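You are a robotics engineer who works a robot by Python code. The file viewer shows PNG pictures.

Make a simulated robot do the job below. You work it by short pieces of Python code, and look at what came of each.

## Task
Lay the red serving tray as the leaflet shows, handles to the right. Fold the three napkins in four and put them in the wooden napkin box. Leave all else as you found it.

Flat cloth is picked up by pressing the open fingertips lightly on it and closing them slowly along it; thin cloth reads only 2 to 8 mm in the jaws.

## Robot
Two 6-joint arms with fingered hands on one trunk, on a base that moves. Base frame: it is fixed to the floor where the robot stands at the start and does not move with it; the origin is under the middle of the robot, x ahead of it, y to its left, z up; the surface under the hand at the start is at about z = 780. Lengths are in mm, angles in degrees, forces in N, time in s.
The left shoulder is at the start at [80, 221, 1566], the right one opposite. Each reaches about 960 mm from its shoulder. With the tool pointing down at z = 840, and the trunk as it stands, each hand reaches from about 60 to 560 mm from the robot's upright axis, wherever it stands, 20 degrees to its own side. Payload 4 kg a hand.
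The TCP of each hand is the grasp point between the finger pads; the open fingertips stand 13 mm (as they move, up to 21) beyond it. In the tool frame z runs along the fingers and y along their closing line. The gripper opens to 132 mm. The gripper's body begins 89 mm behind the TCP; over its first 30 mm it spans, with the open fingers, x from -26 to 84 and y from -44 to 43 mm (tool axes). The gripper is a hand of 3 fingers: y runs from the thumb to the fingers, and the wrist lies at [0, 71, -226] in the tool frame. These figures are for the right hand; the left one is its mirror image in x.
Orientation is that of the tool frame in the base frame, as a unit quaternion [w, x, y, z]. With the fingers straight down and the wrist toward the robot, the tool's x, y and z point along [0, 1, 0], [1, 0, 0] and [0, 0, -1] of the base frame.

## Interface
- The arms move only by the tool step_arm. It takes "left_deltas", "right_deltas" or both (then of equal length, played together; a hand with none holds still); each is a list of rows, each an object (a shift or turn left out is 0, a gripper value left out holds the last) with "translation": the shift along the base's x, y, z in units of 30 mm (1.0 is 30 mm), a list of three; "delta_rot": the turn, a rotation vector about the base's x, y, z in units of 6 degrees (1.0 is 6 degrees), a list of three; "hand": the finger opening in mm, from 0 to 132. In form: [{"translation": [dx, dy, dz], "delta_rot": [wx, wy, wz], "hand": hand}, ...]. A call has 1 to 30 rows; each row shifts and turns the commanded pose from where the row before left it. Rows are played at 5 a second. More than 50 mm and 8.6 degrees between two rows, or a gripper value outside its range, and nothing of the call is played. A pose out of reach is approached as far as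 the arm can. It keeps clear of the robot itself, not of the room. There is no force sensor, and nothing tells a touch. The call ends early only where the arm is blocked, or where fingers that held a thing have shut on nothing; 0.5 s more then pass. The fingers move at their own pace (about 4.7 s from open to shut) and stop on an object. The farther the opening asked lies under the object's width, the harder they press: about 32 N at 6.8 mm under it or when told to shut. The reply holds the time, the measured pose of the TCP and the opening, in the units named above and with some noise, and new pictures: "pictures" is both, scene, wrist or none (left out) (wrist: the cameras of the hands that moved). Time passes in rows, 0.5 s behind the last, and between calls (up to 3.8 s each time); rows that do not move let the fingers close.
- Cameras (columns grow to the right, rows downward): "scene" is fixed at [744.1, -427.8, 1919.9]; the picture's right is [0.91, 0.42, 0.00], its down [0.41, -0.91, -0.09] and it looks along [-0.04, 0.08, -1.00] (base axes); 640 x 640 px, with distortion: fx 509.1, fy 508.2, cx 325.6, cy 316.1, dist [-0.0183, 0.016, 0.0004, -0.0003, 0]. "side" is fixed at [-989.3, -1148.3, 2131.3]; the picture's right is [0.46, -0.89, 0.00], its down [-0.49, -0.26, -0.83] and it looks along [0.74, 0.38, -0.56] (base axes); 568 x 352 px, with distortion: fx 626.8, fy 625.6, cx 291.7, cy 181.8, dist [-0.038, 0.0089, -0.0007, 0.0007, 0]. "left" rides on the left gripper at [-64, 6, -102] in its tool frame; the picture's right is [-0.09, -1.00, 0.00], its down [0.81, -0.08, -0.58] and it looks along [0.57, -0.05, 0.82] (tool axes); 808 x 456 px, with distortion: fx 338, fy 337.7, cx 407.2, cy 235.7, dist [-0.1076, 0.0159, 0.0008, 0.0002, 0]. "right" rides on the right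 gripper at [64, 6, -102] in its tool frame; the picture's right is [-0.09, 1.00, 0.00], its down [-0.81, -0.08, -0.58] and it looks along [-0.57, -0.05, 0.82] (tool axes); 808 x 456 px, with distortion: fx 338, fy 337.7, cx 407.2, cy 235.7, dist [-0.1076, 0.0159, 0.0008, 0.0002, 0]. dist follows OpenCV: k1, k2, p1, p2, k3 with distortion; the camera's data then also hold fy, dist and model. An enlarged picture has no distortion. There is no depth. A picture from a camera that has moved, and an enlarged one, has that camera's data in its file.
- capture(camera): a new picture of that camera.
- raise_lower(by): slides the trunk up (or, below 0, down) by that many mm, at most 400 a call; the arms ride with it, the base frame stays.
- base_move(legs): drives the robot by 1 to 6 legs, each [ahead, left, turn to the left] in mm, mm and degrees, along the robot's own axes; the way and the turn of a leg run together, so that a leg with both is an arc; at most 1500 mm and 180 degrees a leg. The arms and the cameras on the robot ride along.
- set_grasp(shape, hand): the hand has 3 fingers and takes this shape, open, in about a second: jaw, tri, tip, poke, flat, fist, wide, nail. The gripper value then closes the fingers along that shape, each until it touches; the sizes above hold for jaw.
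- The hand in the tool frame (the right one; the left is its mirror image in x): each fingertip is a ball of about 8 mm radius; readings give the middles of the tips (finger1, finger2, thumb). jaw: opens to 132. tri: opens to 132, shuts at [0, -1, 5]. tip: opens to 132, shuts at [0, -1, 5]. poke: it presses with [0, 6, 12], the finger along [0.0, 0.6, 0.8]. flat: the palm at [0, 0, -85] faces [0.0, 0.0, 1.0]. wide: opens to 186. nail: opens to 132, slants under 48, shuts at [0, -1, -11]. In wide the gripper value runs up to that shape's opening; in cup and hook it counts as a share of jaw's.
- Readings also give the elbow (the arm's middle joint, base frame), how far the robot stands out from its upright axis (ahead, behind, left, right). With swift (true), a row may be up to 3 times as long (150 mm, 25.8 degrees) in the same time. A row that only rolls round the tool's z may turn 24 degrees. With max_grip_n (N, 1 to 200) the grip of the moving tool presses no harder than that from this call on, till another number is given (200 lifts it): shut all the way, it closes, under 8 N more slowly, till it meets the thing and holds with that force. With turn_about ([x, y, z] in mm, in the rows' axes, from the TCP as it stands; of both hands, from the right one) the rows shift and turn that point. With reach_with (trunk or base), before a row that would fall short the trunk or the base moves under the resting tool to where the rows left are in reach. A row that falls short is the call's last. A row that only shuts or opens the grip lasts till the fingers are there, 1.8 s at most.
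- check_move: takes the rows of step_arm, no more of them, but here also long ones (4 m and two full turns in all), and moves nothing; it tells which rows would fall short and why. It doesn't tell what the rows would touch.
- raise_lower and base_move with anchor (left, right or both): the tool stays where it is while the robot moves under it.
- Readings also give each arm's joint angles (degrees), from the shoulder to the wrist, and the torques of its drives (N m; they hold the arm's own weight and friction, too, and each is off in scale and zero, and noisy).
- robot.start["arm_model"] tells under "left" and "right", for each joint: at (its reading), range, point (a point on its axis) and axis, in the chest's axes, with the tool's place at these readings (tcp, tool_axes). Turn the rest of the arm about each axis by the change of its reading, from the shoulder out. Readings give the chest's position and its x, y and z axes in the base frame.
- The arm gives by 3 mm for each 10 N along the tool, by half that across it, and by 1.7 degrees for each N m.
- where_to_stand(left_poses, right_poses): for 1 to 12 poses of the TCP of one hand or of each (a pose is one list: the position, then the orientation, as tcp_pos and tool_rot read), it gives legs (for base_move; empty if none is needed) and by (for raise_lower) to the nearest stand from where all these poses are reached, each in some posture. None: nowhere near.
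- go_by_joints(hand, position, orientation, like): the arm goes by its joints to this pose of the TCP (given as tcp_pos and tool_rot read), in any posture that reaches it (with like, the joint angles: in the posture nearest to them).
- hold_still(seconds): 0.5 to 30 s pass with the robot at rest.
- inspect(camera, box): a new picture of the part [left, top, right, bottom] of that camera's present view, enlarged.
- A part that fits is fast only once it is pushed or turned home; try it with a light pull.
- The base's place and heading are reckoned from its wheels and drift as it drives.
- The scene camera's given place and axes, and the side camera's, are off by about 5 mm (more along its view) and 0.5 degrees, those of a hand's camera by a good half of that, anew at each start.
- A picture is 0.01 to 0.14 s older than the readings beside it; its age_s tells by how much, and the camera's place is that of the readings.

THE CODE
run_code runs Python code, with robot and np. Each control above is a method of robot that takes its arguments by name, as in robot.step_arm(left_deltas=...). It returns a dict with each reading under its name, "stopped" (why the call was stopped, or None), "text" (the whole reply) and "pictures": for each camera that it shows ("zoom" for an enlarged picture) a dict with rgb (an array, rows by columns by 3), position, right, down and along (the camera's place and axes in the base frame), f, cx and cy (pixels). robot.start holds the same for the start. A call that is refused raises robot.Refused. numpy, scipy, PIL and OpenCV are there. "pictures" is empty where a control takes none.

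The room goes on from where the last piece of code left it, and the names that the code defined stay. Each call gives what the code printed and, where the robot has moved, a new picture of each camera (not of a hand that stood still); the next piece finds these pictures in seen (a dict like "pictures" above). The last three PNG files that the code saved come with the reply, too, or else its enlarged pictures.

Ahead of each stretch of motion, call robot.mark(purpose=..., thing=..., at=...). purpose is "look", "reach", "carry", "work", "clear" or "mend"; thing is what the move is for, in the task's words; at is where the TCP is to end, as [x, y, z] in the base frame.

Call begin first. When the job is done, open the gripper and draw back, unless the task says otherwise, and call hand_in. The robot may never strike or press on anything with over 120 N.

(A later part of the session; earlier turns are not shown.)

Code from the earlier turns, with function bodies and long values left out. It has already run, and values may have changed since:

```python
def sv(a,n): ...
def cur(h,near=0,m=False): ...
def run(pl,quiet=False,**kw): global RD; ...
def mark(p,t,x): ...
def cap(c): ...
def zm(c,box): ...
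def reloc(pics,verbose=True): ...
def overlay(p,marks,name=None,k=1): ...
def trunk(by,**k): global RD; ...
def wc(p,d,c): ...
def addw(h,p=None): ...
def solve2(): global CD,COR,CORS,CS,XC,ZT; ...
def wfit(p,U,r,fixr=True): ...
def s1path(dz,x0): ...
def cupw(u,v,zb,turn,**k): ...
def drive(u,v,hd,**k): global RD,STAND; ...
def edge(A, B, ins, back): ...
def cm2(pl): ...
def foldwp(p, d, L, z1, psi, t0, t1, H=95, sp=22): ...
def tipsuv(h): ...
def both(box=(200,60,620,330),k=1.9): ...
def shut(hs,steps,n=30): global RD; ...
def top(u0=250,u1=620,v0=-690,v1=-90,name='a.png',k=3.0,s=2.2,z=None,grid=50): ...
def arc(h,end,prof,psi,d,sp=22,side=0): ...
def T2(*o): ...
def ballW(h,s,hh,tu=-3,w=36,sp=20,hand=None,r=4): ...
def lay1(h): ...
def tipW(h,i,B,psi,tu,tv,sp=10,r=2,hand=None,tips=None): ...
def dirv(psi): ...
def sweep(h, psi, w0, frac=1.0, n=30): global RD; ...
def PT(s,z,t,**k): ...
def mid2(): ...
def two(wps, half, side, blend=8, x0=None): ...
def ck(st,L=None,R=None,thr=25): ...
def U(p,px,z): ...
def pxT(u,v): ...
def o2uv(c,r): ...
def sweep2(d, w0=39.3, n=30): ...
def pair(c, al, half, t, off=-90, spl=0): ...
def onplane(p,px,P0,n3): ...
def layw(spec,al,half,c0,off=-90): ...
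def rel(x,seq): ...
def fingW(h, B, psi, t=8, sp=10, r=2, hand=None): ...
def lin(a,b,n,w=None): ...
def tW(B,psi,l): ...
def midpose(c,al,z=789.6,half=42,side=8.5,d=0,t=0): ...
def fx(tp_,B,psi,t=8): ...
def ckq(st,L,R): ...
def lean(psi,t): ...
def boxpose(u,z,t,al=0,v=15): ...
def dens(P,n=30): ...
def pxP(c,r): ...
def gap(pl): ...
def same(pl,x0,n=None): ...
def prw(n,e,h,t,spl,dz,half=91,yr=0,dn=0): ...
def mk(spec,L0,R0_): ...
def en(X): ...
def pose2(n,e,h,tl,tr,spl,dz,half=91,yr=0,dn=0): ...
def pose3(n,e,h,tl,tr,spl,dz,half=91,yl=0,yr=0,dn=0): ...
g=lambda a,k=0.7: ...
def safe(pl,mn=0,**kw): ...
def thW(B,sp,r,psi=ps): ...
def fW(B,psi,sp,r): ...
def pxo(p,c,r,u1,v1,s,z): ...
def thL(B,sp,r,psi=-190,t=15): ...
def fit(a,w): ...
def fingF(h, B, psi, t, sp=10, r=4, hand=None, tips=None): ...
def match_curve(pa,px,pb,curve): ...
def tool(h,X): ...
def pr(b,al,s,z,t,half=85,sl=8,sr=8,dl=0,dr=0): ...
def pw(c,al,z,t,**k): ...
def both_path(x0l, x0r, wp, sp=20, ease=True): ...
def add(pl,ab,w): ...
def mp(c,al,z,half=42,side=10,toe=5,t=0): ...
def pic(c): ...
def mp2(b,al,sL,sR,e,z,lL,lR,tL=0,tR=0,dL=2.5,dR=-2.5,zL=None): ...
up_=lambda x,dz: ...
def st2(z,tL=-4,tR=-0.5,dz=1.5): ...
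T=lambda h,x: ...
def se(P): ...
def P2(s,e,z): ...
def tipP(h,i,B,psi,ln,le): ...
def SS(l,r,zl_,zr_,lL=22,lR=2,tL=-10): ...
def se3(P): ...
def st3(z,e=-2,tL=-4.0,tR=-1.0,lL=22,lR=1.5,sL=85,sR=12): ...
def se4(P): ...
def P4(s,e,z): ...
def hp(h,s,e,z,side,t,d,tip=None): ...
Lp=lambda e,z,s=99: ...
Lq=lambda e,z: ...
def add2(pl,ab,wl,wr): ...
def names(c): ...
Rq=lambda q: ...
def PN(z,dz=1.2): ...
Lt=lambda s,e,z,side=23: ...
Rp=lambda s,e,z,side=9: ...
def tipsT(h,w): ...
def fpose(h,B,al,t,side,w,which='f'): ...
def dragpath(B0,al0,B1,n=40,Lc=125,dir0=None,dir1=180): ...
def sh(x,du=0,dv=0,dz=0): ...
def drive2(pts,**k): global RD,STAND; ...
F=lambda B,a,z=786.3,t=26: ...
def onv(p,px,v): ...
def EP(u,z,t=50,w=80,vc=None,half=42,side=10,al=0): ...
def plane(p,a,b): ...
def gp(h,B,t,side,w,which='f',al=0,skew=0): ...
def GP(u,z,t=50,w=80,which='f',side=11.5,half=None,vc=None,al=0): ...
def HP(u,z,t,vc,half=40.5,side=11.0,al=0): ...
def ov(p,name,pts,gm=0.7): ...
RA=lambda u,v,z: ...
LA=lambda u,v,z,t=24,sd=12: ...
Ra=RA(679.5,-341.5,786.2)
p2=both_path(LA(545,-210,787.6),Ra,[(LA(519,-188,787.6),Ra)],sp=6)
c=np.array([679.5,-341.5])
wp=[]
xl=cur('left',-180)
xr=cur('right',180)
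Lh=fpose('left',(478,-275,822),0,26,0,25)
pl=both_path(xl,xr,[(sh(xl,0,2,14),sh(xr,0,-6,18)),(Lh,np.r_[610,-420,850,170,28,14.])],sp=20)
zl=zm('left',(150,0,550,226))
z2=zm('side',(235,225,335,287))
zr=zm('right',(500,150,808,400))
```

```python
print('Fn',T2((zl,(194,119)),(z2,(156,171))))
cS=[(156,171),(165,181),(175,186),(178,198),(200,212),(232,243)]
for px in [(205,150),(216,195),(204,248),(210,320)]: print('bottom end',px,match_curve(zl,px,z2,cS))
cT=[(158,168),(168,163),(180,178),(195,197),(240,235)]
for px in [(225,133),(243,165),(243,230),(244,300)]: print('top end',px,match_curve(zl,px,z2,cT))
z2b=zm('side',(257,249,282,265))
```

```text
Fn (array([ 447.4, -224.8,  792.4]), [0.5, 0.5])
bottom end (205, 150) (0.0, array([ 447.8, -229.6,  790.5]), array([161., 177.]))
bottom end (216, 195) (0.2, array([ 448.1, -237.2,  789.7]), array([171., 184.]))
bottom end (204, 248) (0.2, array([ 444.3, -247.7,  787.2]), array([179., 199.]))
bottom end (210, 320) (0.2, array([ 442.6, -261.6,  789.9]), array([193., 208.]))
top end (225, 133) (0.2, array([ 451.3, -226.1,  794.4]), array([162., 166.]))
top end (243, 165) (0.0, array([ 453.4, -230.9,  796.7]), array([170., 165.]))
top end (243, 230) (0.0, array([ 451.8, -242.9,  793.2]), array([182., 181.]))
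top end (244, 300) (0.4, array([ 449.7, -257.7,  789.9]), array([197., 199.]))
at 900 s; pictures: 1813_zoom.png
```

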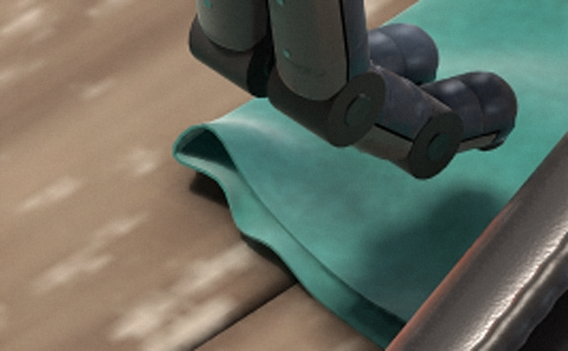

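```python
xl=cur('left',-180); xr=cur('right',180)
FL=lambda u,v,z,a=0: fpose('left',(u,v,z),a,26,0,25)
Rw1=np.r_[560,-440,850,169,30,13.]; Rw=np.r_[290,-440,840,170,42,11.]
pl=both_path(xl,xr,[(FL(493,-279,800,-1.5),sh(xr,-20,-8,0)),(FL(494,-279,791,-1.5),sh(xr,-30,-12,0)),(FL(494,-279,785.8,-1.5),sh(xr,-35,-14,0))],sp=9)
p2=both_path(FL(494,-279,785.8,-1.5),sh(xr,-35,-14,0),[(FL(386,-280,785.8,0),(Rw1+Rw)/2),(FL(279,-281,785.8,1.2),Rw)],sp=17)
for h in pl: pl[h]+=p2[h]
pl['right'][8]=(pl['right'][8][0],48)
safe(pl,mn=20,thr=30); cm2(pl)
```

```text
left rows 26 ik err 0.0 margin 27 @25 [-52, -13, 120, -53, -66, -124] max step 2 end [-52, -13, 120, -53, -66, -124]
right rows 26 ik err 0.0 margin 13 @25 [-14, -38, 134, -45, -21, -118] max step 7 end [-14, -38, 134, -45, -21, -118]
  near: {'l:table': (-3, 'tip', 6), 'r:table': (28, 'tip', 25)} arms (40, 'wrist', 'wrist', 22)
every row is in reach
left fingertips at the last pose, as now bent (base frame): [[194.0, -342.0, 785.0], [189.0, -366.0, 784.0], [228.0, -363.0, 805.0]]
right fingertips at the last pose, as now bent (base frame): [[146.0, -512.0, 820.0], [154.0, -490.0, 826.0], [177.0, -520.0, 851.0]]
at 900 s; pictures: scene, side
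```

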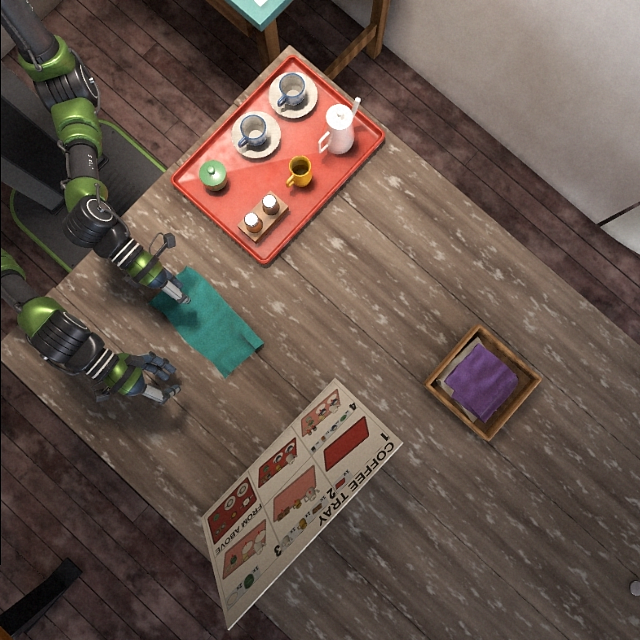

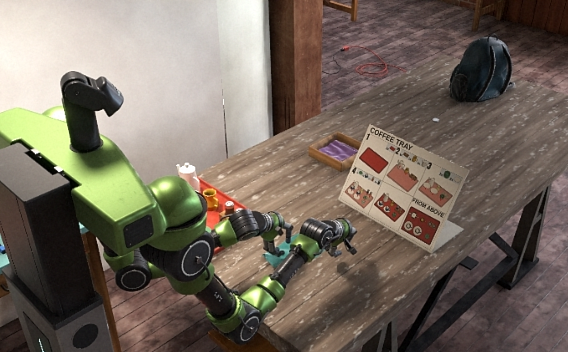

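```python
pl=both_path(xl,xr,[(FL(493,-279,800,-1.5),sh(xr,-20,-8,0)),(FL(494,-279,791,-1.5),sh(xr,-30,-12,0)),(FL(494,-279,785.8,-1.5),sh(xr,-35,-14,0))],sp=9)
p2=both_path(FL(494,-279,785.8,-1.5),sh(xr,-35,-14,0),[(FL(388,-280,785.8,0),(Rw1+Rw)/2),(FL(283,-281,785.8,1.2),Rw)],sp=17)
for h in pl: pl[h]+=p2[h]
pl['right'][8]=(pl['right'][8][0],48)
safe(pl,mn=20,thr=30)
mark('work','teal napkin',FL(283,-281,785.8,1.2)[:3])
run(pl)
print(tipsuv('left'))
zl=zm('left',(100,0,500,226)); sv(g(zl['rgb'],0.7),'l.png')
zr=zm('right',(330,170,650,351)); sv(g(zr['rgb'],0.7),'r.png')
top(200,520,-380,-180,name='t.png',k=4,s=2.6,grid=25)
```

```text
left rows 26 ik err 0.0 margin 27 @1 [-30, 11, 99, -34, -52, -145] max step 2 end [-51, -12, 120, -53, -66, -124]
right rows 26 ik err 0.0 margin 13 @25 [-14, -38, 134, -45, -21, -118] max step 7 end [-14, -38, 134, -45, -21, -118]
  near: {'l:table': (-3, 'tip', 6), 'r:table': (28, 'tip', 25)} arms (40, 'wrist', 'wrist', 21)
left [ 298.9 -281.9  802.6 -179.    26.2    0.3] off [-0.3 -1.2  3.1 -0.2  0.2 -0.3] w 25.1 q [-51, -13, 120, -52, -66, -124]
right [ 290.6 -440.8  839.9  170.    41.7   11.1] off [ 0.6 -0.8 -0.1 -0.  -0.3  0.1] w 47.4 q [-14, -38, 134, -44, -21, -118]
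t 906.6 chest z 1279.5 stopped None
[[ 282.5 -269.7  788.1]
 [ 282.5 -294.4  789.2]
 [ 320.5 -281.8  808.8]]
at 907 s; pictures: scene, right, left, side, l.png, r.png, t.png
```

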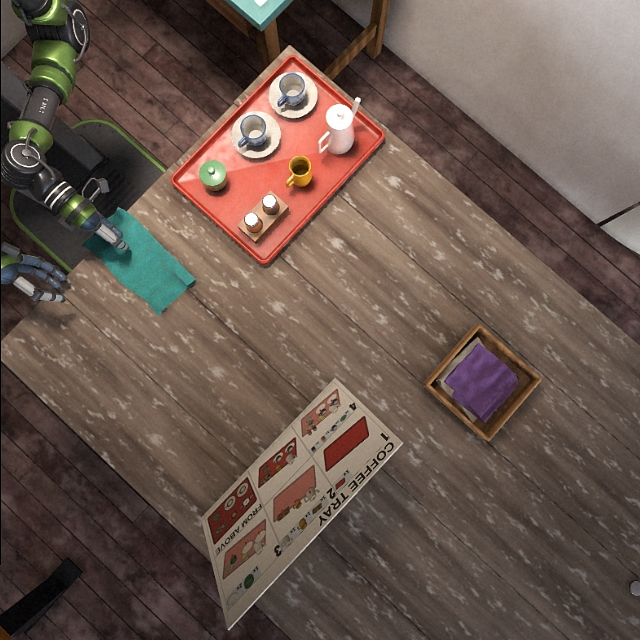

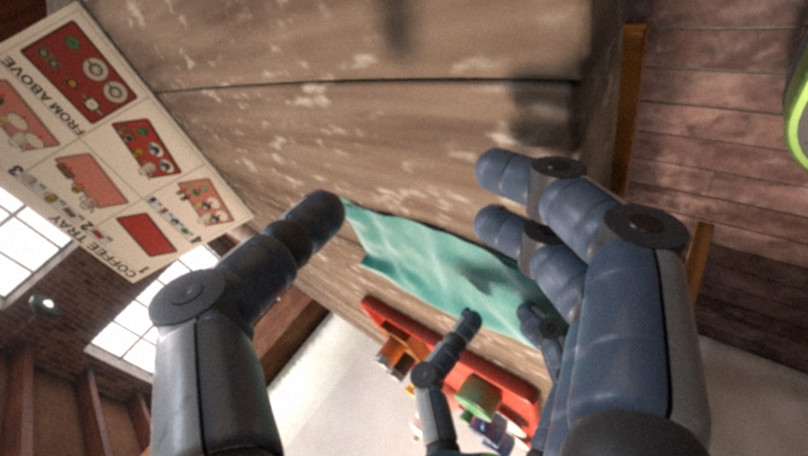

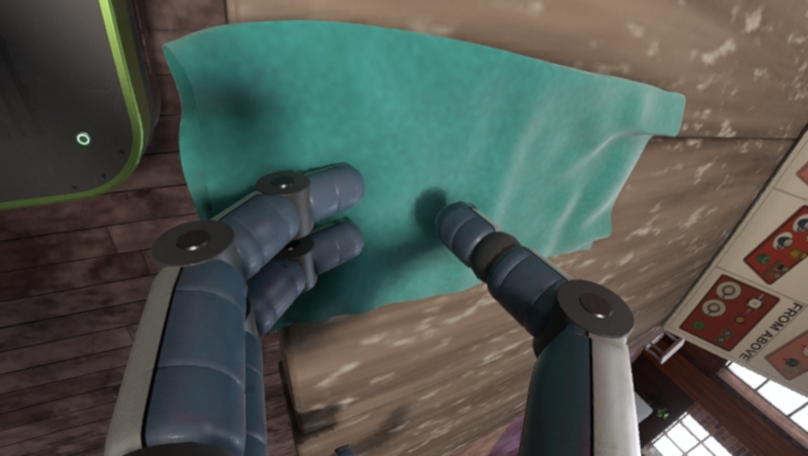

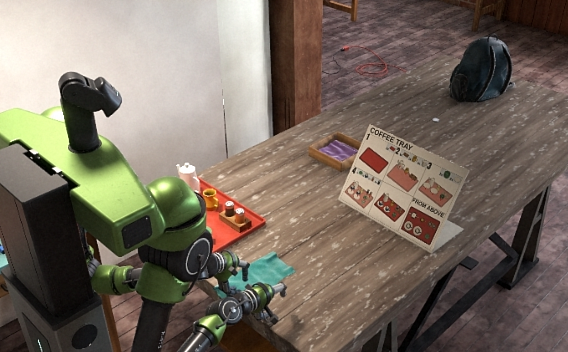

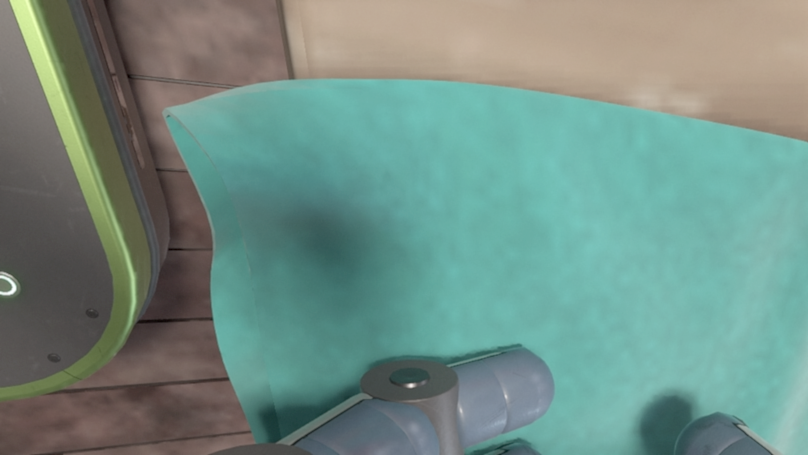

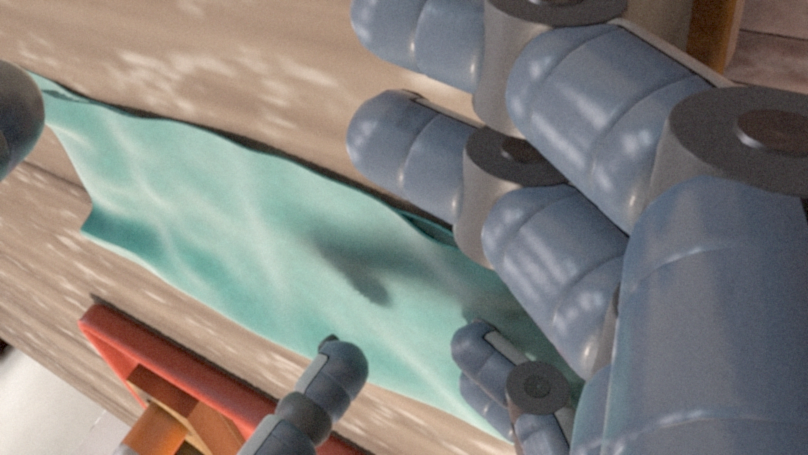

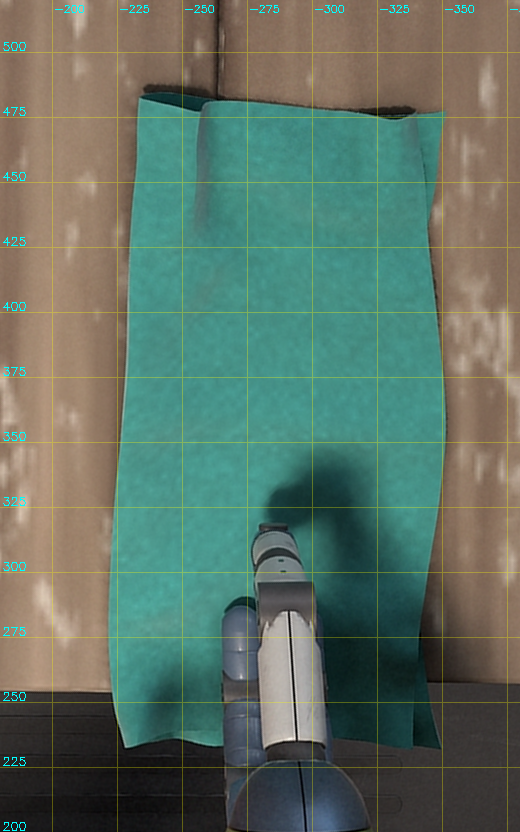

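```python
VC=-284.
xl=cur('left',-180); xr=cur('right',180)
L1=fpose('left',(277,-279,803),0,28,1,25)
L2=gp('left',(222,-256,808),38,7,40); L3=gp('left',(203,-246,782),47,11,48)
R1=sh(xr,-15,8,-4); R2=gp('right',(218,-395,812),45,11.5,48); R3=gp('right',(203,-345,782),49,11.5,48)
pl=both_path(xl,xr,[(L1,R1),(L2,R2),(L3,R3),GP(212,763,w=48),GP(234,759,w=48)],sp=16)
pl['left'][3]=(pl['left'][3][0],48)
safe(pl,mn=10,thr=30); cm2(pl)
mark('reach','teal napkin',GP(234,759,w=48)[1][:3])
run(pl)
print(tipsuv('left'),tipsuv('right'))
z1=zm('right',(280,100,680,326)); sv(g(z1['rgb'],0.7),'r.png')
z3=zm('left',(130,100,590,360)); sv(g(z3['rgb'],0.7),'l.png')
```

```text
left rows 14 ik err 0.0 margin 18 @5 [-61, -28, 129, -70, -60, -105] max step 6 end [-61, -32, 117, -95, -53, -77]
right rows 14 ik err 0.0 margin 12 @3 [-26, -44, 135, -71, -24, -96] max step 8 end [-57, -34, 118, -96, -50, -75]
  near: {'l:table': (2, 'tip', 0), 'r:table': (14, 'tip', 13)} arms (15, 'wrist', 'wrist', 13)
every row is in reach
left fingertips at the last pose, as now bent (base frame): [[170.0, -299.0, 765.0], [160.0, -320.0, 768.0], [190.0, -316.0, 801.0]]
right fingertips at the last pose, as now bent (base frame): [[136.0, -394.0, 758.0], [139.0, -370.0, 760.0], [177.0, -393.0, 810.0]]
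left [ 249.7 -244.3  786.9  175.1   49.8  -11.5] off [-0.6 -0.2 -0.1 -0.1 -0.2 -0. ] w 47.4 q [-62, -32, 117, -95, -54, -77]
right [ 251.  -324.2  786.6 -175.1   49.9   11.7] off [ 0.7 -0.3 -0.4  0.1 -0.1  0.2] w 47.4 q [-58, -34, 118, -96, -51, -75]
t 910.5 chest z 1279.5 stopped None
[[ 235.8 -233.8  757.4]
 [ 231.2 -256.7  760.7]
 [ 273.5 -245.5  809.8]] [[ 236.8 -335.   757.4]
 [ 232.4 -311.7  759.3]
 [ 275.5 -322.9  809. ]]
at 911 s; pictures: scene, right, left, side, r.png, l.png
```

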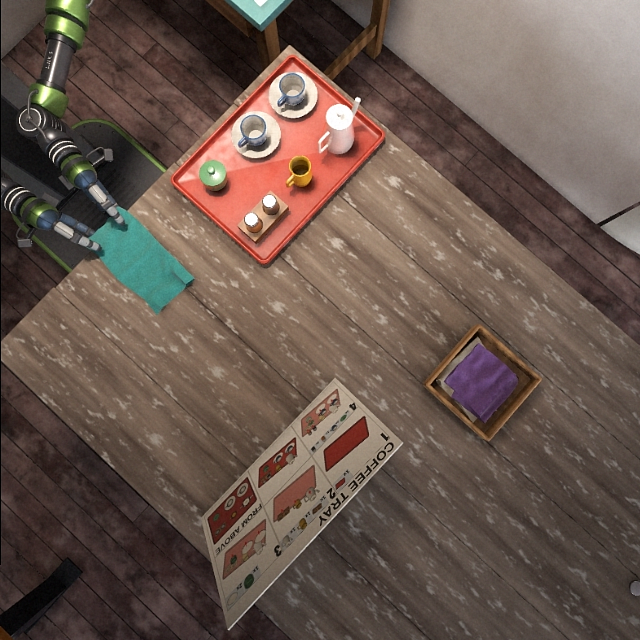

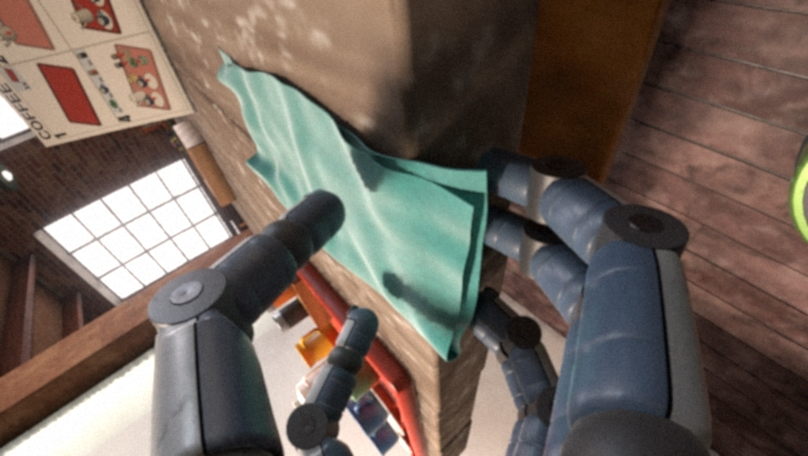

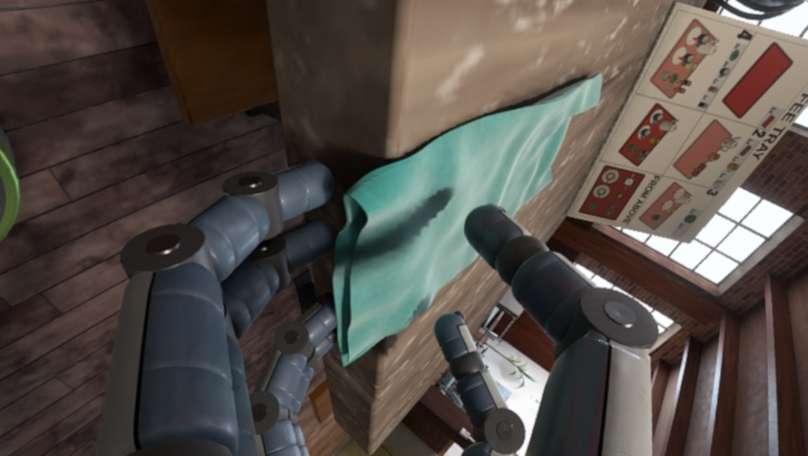

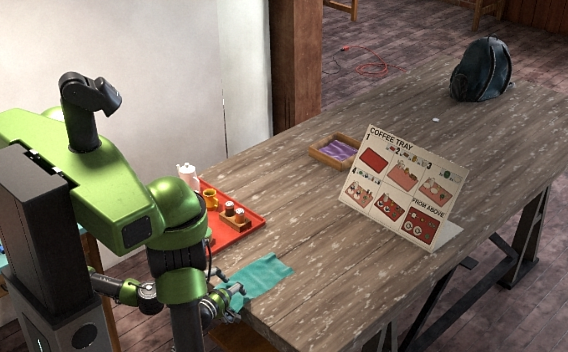

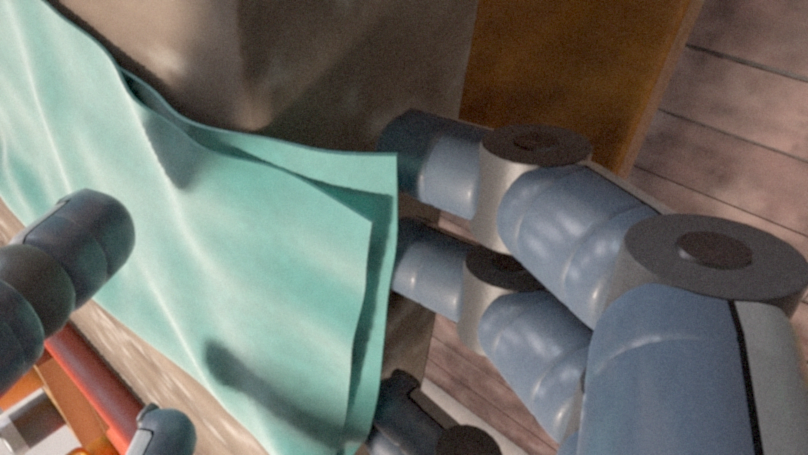

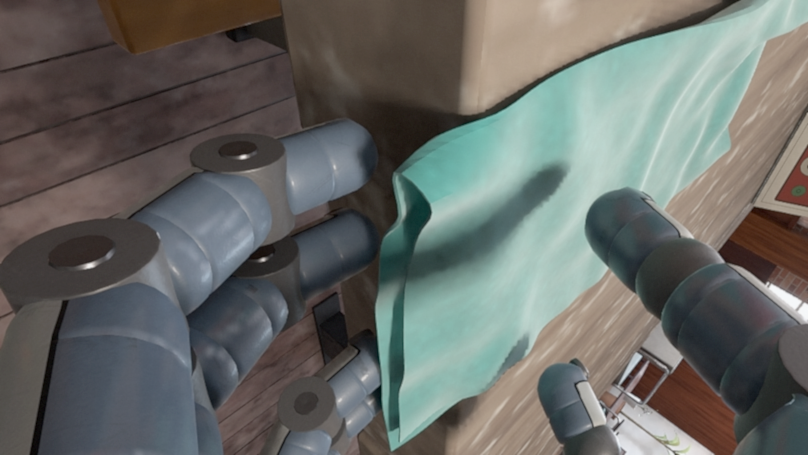

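```python
z1b=zm('right',(400,280,560,370))
print('Dc',T2((z1,(397,153)),(z3,(391,452))),'A',T2((z1,(371,222)),(z3,(398,444))))
print('Fn',[onv(z3,(394,174),v) for v in (-224,-228,-232)])
for px in [(381,243),(377,310)]: print([onv(z3,px,v) for v in (-245,-260,-280)])
```

```text
Dc (array([ 225.5, -347.4,  775. ]), [0.8, 0.8]) A (array([ 226.1, -335.5,  779.1]), [0.4, 0.4])
Fn [array([ 228.3, -224. ,  781.2]), array([ 231.6, -228. ,  777.4]), array([ 234.8, -232. ,  773.6])]
[array([ 228. , -245. ,  776.5]), array([ 237. , -260. ,  764.9]), array([ 249.1, -280. ,  749.5])]
[array([ 215.9, -245. ,  789.2]), array([ 222.7, -260. ,  780. ]), array([ 231.9, -280. ,  767.7])]
at 911 s; pictures: 1829_zoom.png
```

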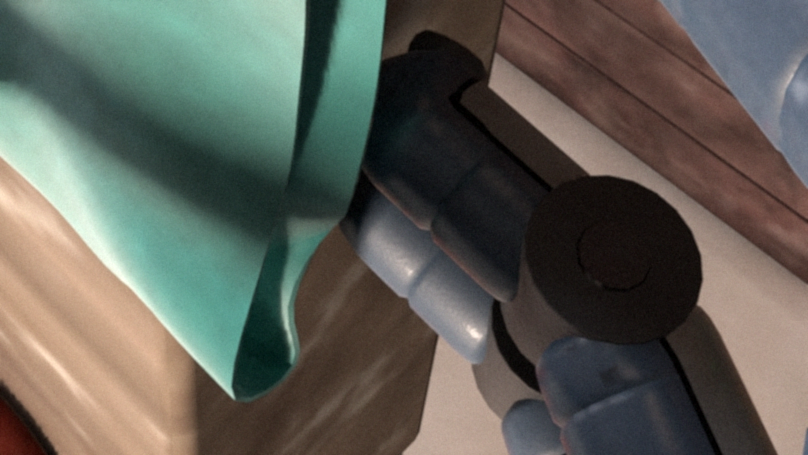

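```python
xl=cur('left',-185); xr=cur('right',185)
pl=both_path(xl,xr,[GP(242.5,760,w=48),GP(242.5,770,w=48),GP(242.5,780,w=48)],sp=6)
for k,w in enumerate([42,36,30,24]):
    add(pl,GP(242.5,780+k+1,t=50-k-1,w=w),w)
safe(pl,mn=10,thr=30)
mark('reach','teal napkin',pl['right'][-1][0][:3])
run(pl)
print(tipsuv('left'),tipsuv('right'))
z1=zm('right',(280,100,680,326)); sv(g(z1['rgb'],0.7),'r.png')
z3=zm('left',(160,100,580,337)); sv(g(z3['rgb'],0.7),'l.png')
```

```text
left rows 11 ik err 0.0 margin 25 @10 [-58, -32, 122, -86, -50, -85] max step 2 end [-58, -32, 122, -86, -50, -85]
right rows 11 ik err 0.0 margin 24 @10 [-55, -34, 123, -87, -47, -84] max step 2 end [-55, -34, 123, -87, -47, -84]
  near: {'l:table': (5, 'tip', 2), 'r:table': (5, 'tip', 2)} arms (15, 'wrist', 'wrist', 6)
left [ 252.2 -245.1  801.8  175.7   46.2  -11.3] off [-0.3 -1.  -0.2  0.1  0.2  0.2] w 24.5 q [-59, -32, 122, -87, -52, -85]
right [ 252.9 -324.1  801.5 -175.6   46.2   11.6] off [ 0.3 -0.2 -0.5 -0.1  0.2  0.1] w 24.2 q [-56, -34, 123, -87, -48, -84]
t 913.3 chest z 1279.5 stopped None
[[ 243.6 -234.2  782.5]
 [ 241.3 -258.1  786.4]
 [ 267.8 -246.1  813.8]] [[ 244.9 -334.9  784.4]
 [ 242.1 -311.1  787.6]
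 [ 267.1 -323.6  812.4]]
at 914 s; pictures: scene, right, left, side, r.png, l.png
```

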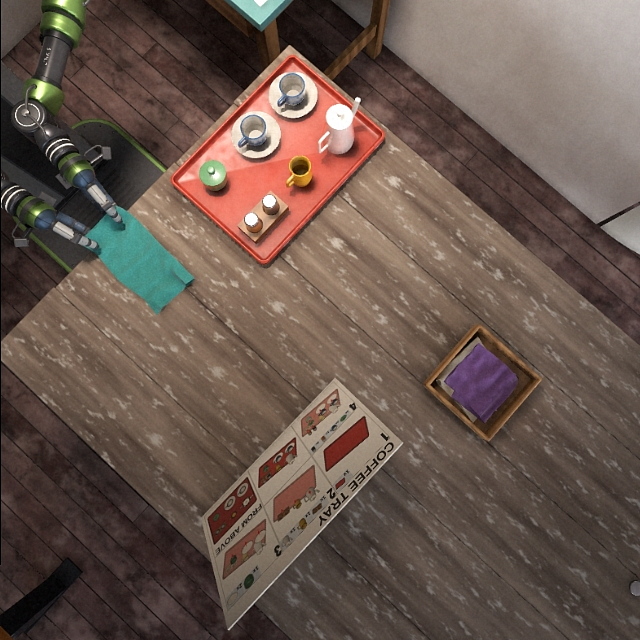

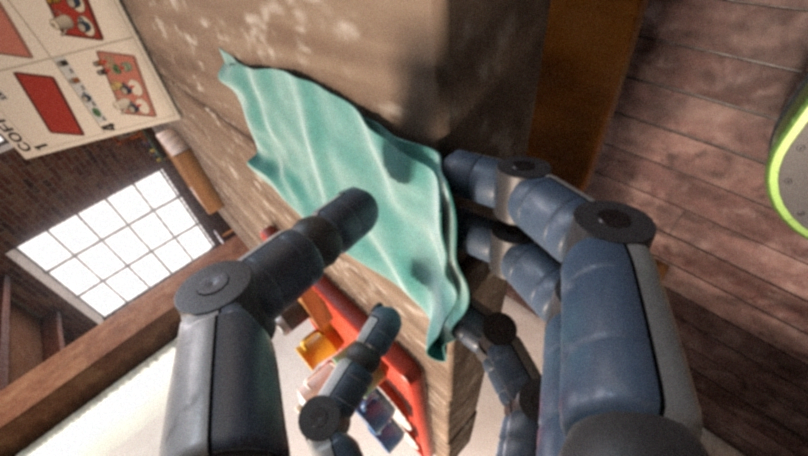

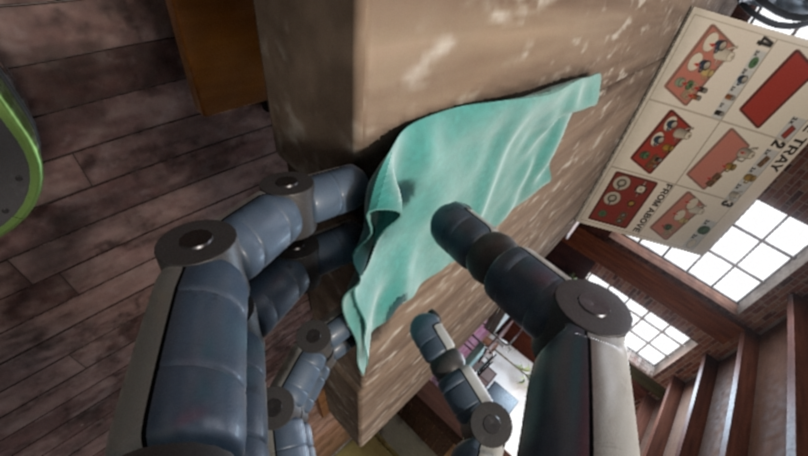

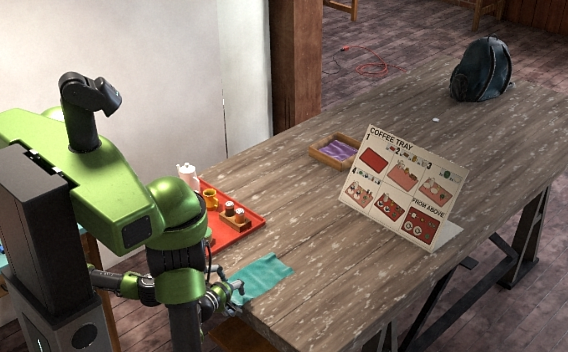

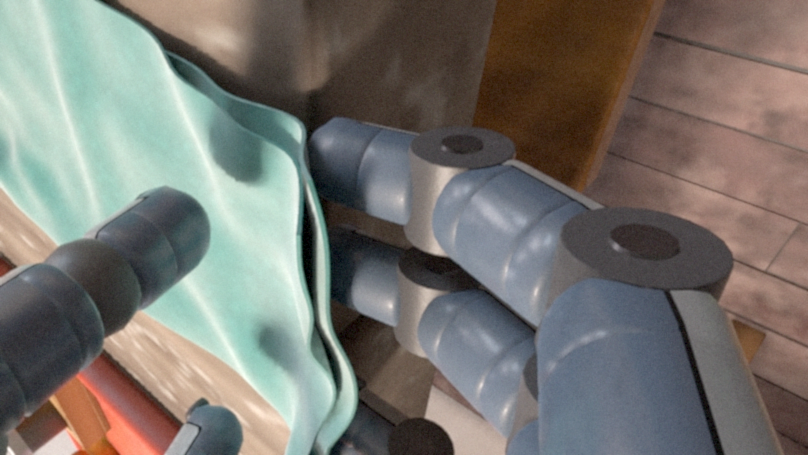

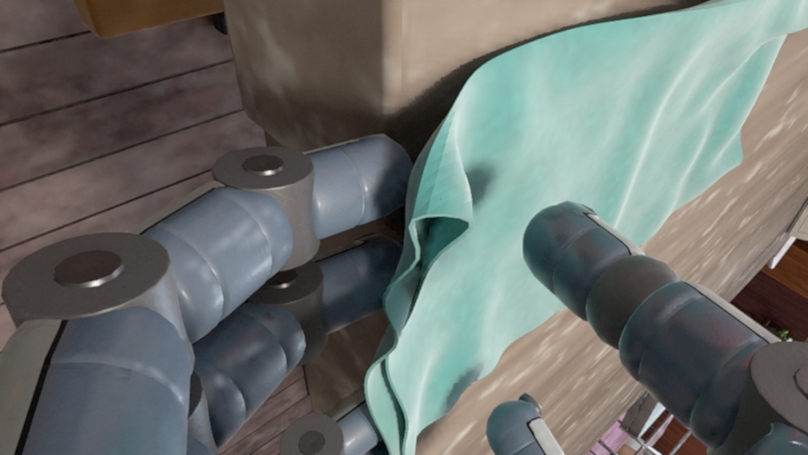

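```python
z1b=zm('right',(390,140,530,370)); z3b=zm('left',(300,180,440,385))
sv(g(z1b['rgb'],0.7),'r.png'); sv(g(z3b['rgb'],0.7),'l.png'); print(z1b['rgb'].shape,z3b['rgb'].shape)
pT=top(205,305,-370,-200,name='t.png',k=5,s=5,z=802,grid=10)
```

```text
(455, 808, 3) (455, 808, 3)
at 914 s; pictures: r.png, l.png, t.png
```

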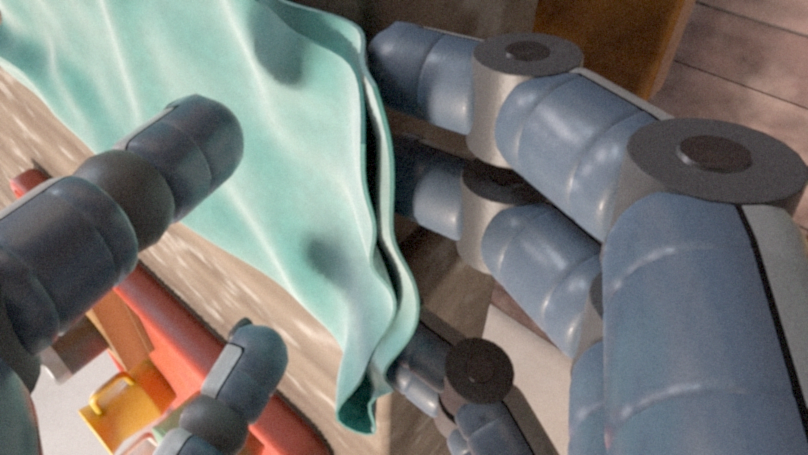

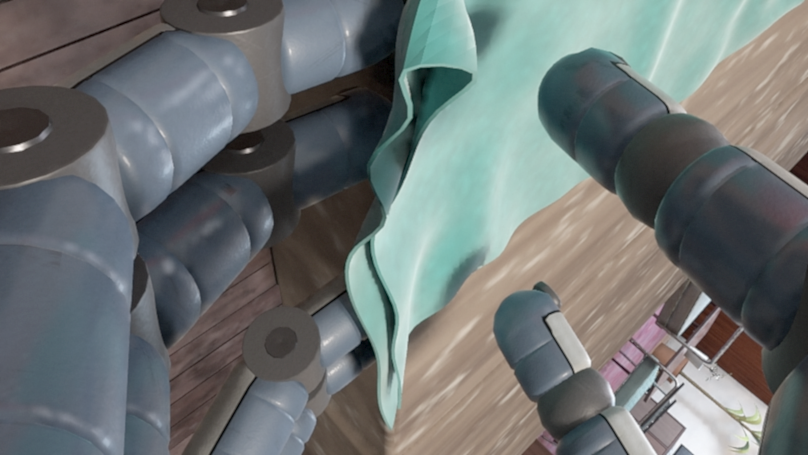

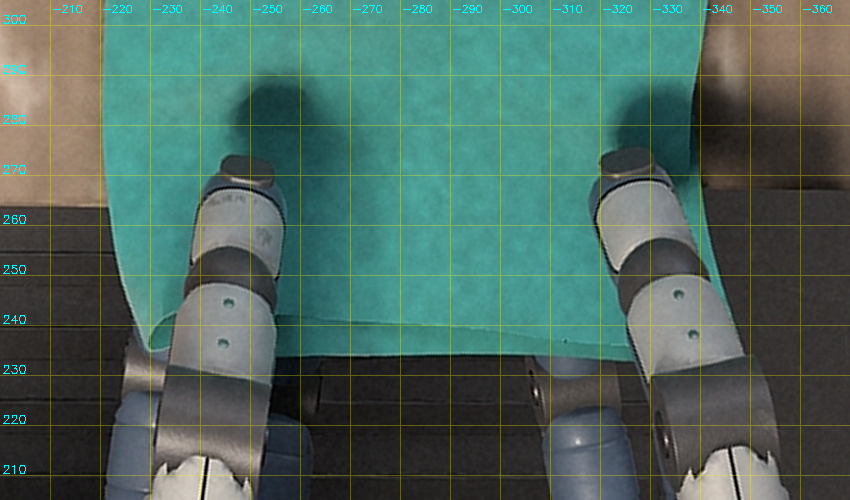

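```python
pl={'left':[],'right':[]}
for k,w in enumerate([18,12,6,0,0]):
    f=min(1,(k+1)/4)
    add(pl,GP(242.5+1.5*f,784+1*f,t=46,w=w),w)
safe(pl,mn=10,thr=30)
run(pl,max_grip_n=30)
print(tipsuv('left'),tipsuv('right'))
z1=zm('right',(280,110,600,291)); sv(g(z1['rgb'],0.7),'r.png')
z3=zm('left',(250,140,600,380)); sv(g(z3['rgb'],0.7),'l.png')
```

```text
left rows 5 ik err 0.0 margin 25 @0 [-59, -32, 122, -86, -51, -85] max step 1 end [-60, -32, 121, -87, -52, -83]
right rows 5 ik err 0.0 margin 24 @0 [-55, -34, 123, -87, -47, -83] max step 1 end [-57, -35, 122, -88, -48, -82]
  near: {'l:table': (4, 'tip', 4), 'r:table': (4, 'tip', 4)} arms (17, 'wrist', 'wrist', 4)
left [ 245.2 -244.7  793.7  175.7   46.2  -11.3] off [-0.6 -0.6 -0.6  0.1  0.2  0.2] w 0.0 q [-61, -33, 121, -88, -54, -83]
right [ 246.1 -323.8  794.4 -175.6   46.2   11.6] off [ 0.3  0.2  0.1 -0.1  0.2  0.1] w 0.0 q [-58, -35, 122, -89, -50, -82]
t 915.1 chest z 1279.5 stopped None
[[ 237.5 -233.6  775.7]
 [ 244.8 -257.3  787.2]
 [ 253.5 -245.6  795.5]] [[ 247.9 -335.2  783.1]
 [ 246.3 -311.5  786.6]
 [ 256.2 -323.5  796.2]]
at 915 s; pictures: scene, right, left, side, r.png, l.png
```

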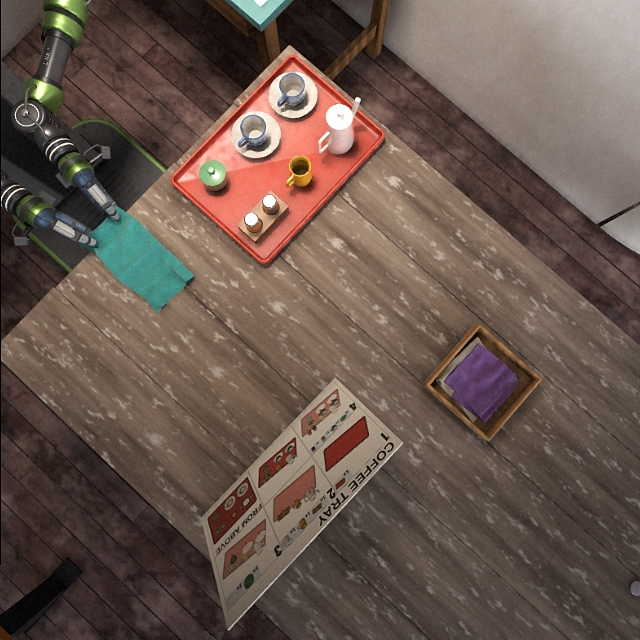

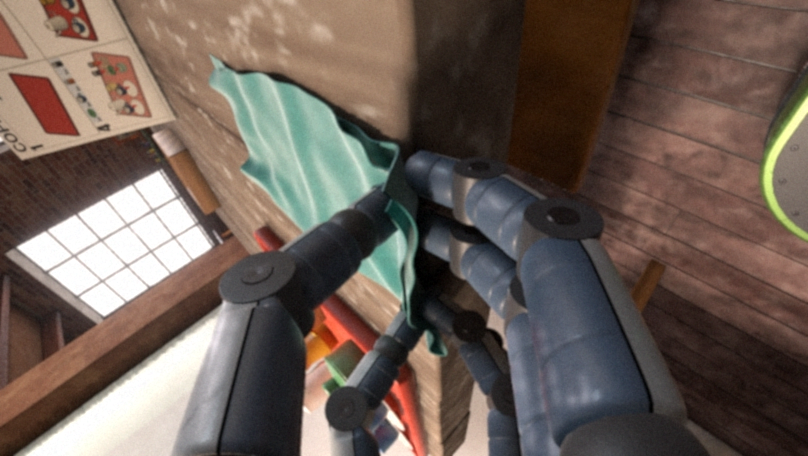

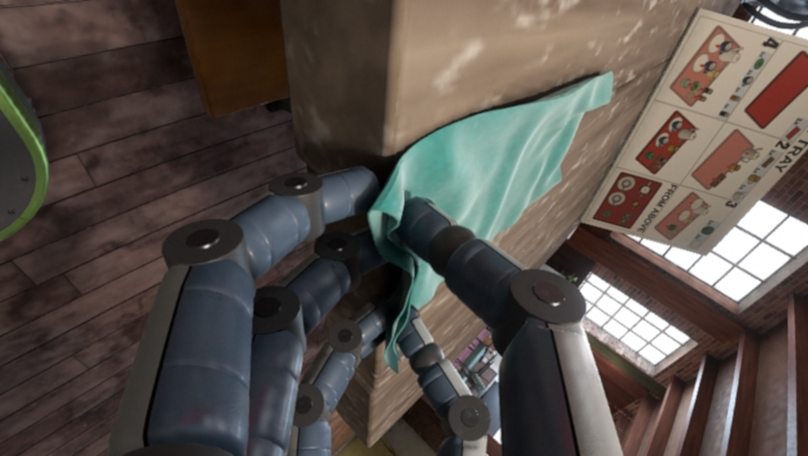

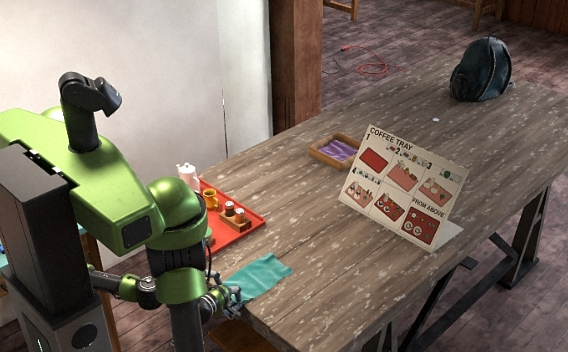

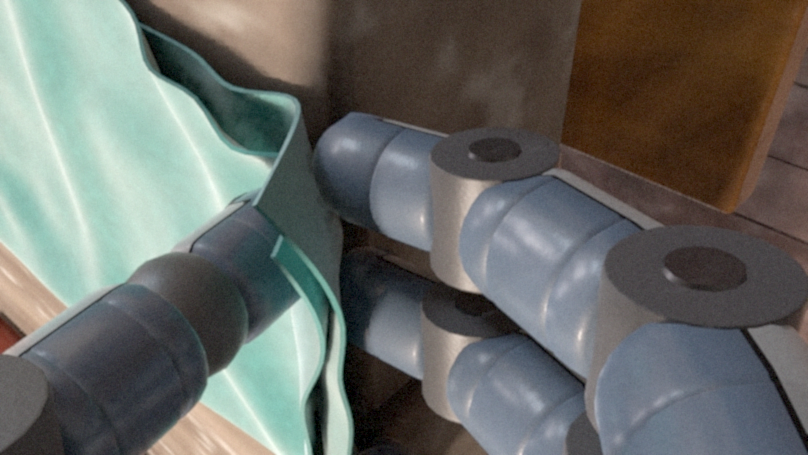

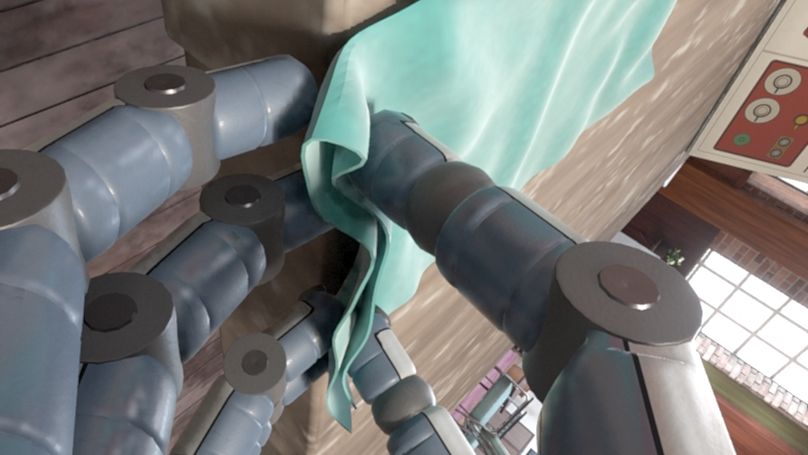

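```python
xl=cur('left',-185); xr=cur('right',185)
pl=both_path(xl,xr,[HP(242,808,46,-284,half=40),HP(250,836,46,-284,half=40),HP(266,862,45,-284,half=40)],sp=13)
pl['left'][0]=(pl['left'][0][0],0); pl['right'][0]=(pl['right'][0][0],0)
safe(pl,mn=10,thr=30)
mark('carry','teal napkin',(440,-324,1150))
run(pl,max_grip_n=30)
print(tipsuv('left'),tipsuv('right'))
z1=zm('right',(280,110,600,291)); sv(g(z1['rgb'],0.7),'r.png')
z3=zm('left',(250,140,600,380)); sv(g(z3['rgb'],0.7),'l.png')
```

```text
left rows 8 ik err 0.0 margin 15 @7 [-54, -30, 132, -74, -49, -102] max step 3 end [-54, -30, 132, -74, -49, -102]
right rows 8 ik err 0.0 margin 14 @7 [-51, -33, 133, -74, -45, -102] max step 4 end [-51, -33, 133, -74, -45, -102]
  near: {'l:table': (7, 'tip', 0), 'r:table': (7, 'tip', 0)} arms (13, 'wrist', 'wrist', 1)
left [ 265.4 -245.1  861.8  175.6   45.   -11.1] off [-0.6 -1.1 -0.2 -0.2 -0.  -0.1] w 0.0 q [-55, -31, 132, -75, -50, -101]
right [ 266.8 -323.5  862.4 -176.1   45.    11.1] off [ 0.8  0.5  0.4 -0.2  0.   0.1] w 0.0 q [-52, -33, 133, -74, -46, -101]
t 917.7 chest z 1279.5 stopped None
[[ 262.  -233.2  852.2]
 [ 264.9 -257.7  855.2]
 [ 269.8 -246.3  863.2]] [[ 269.7 -334.2  852.5]
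 [ 266.9 -311.   855.6]
 [ 275.  -322.2  863.5]]
at 918 s; pictures: scene, right, left, side, r.png, l.png
```

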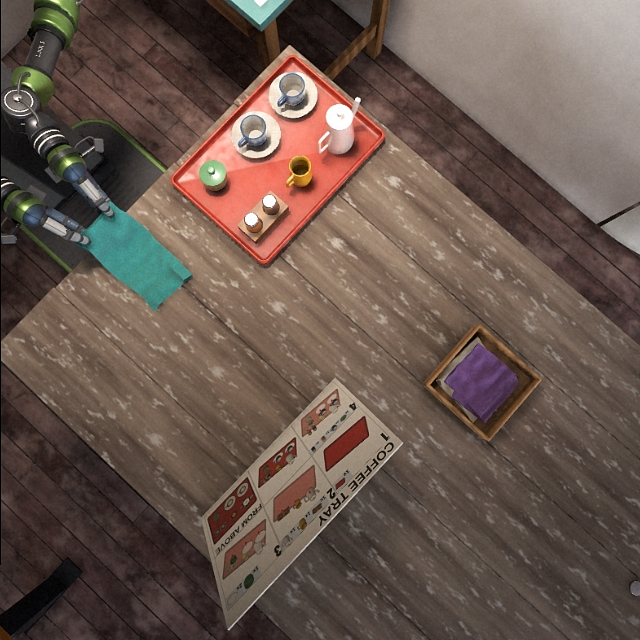

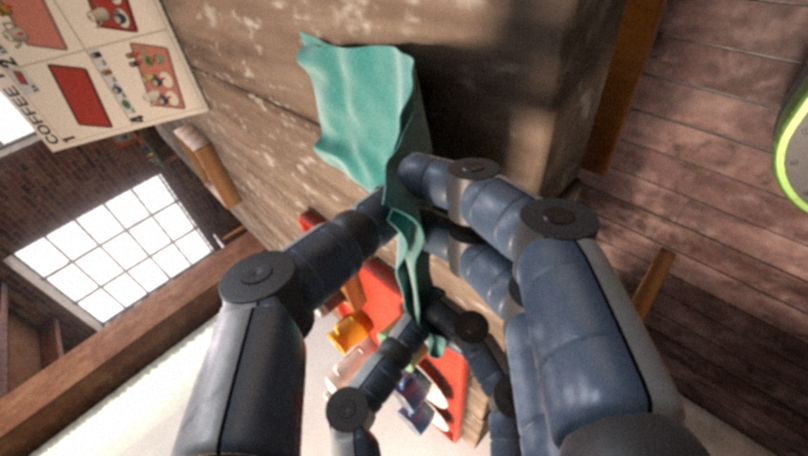

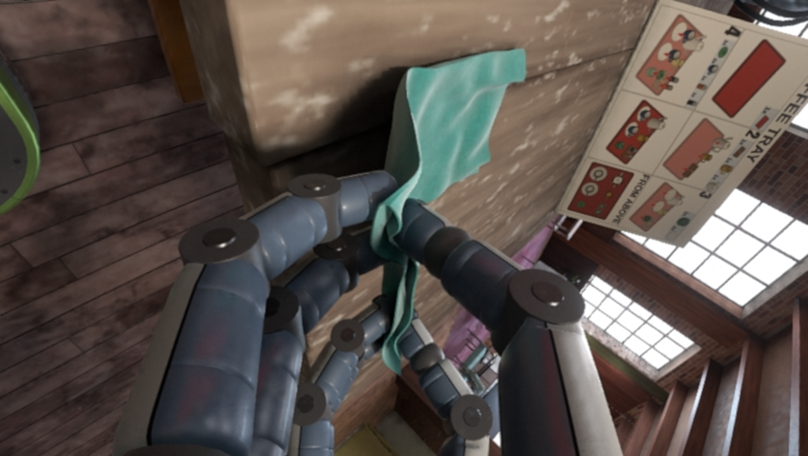

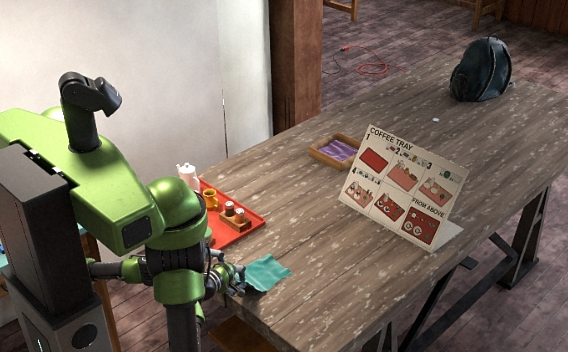

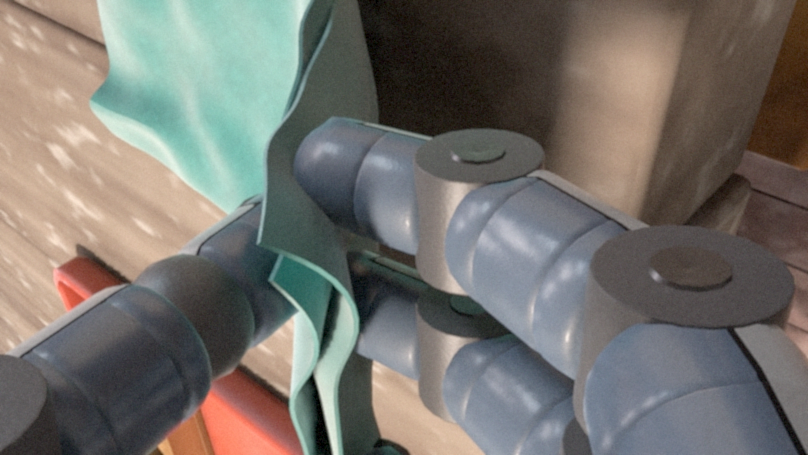

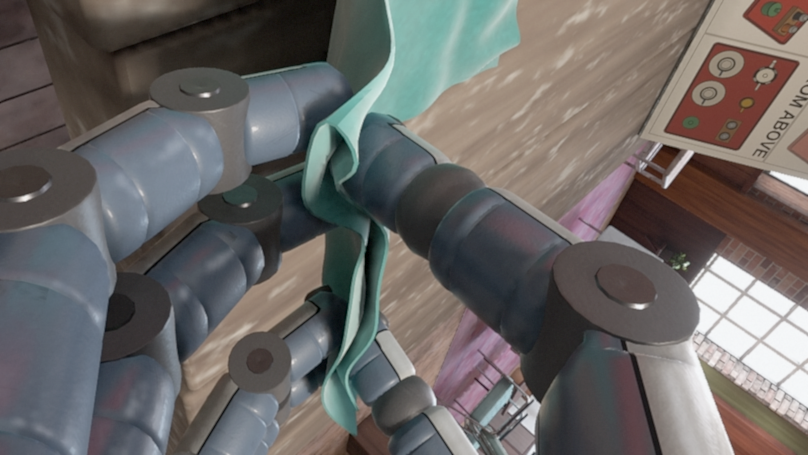

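```python
xl=cur('left',-185); xr=cur('right',185)
pl=both_path(xl,xr,[HP(345,925,43,-282,half=40),HP(440,975,42,-279,half=40)],sp=22)
safe(pl,mn=10,thr=30); cm2(pl)
mark('carry','teal napkin',(440,-319,1170))
run(pl,max_grip_n=30)
trunk(195)
z2=zm('side',(220,140,380,300))
```

```text
left rows 12 ik err 0.0 margin 11 @4 [-40, -20, 136, -50, -45, -129] max step 7 end [-27, -1, 130, -25, -50, -153]
right rows 12 ik err 0.0 margin 10 @4 [-37, -22, 137, -47, -42, -131] max step 7 end [-26, -1, 130, -23, -49, -154]
  near: {} arms (14, 'wrist', 'wrist', 2)
every row is in reach
left fingertips at the last pose, as now bent (base frame): [[358.0, -345.0, 966.0], [354.0, -370.0, 968.0], [363.0, -359.0, 975.0]]
right fingertips at the last pose, as now bent (base frame): [[336.0, -445.0, 966.0], [341.0, -421.0, 968.0], [346.0, -435.0, 976.0]]
left [ 440.5 -240.4  974.6  176.1   42.   -11.2] off [ 0.5 -1.4 -0.4  0.   0.  -0.2] w 0.0 q [-27, -1, 131, -26, -50, -153]
right [ 441.2 -318.   974.5 -176.2   42.2   11.3] off [ 1.2  1.  -0.5 -0.1  0.2  0.3] w 0.0 q [-26, -1, 131, -24, -49, -154]
t 920.6 chest z 1279.5 stopped None
left [ 441.  -240.6 1169.1  176.2   42.1  -11. ] off [0. 0. 0. 0. 0. 0.] w 0.0 q [-27, -1, 130, -26, -50, -153]
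right [ 441.1 -318.  1169.3 -176.2   42.1   11.2] off [0. 0. 0. 0. 0. 0.] w 0.0 q [-26, -1, 131, -24, -49, -153]
t 923.4 chest z 1474.4 stopped None
at 923 s; pictures: scene, right, left, side, 1848_zoom.png
```

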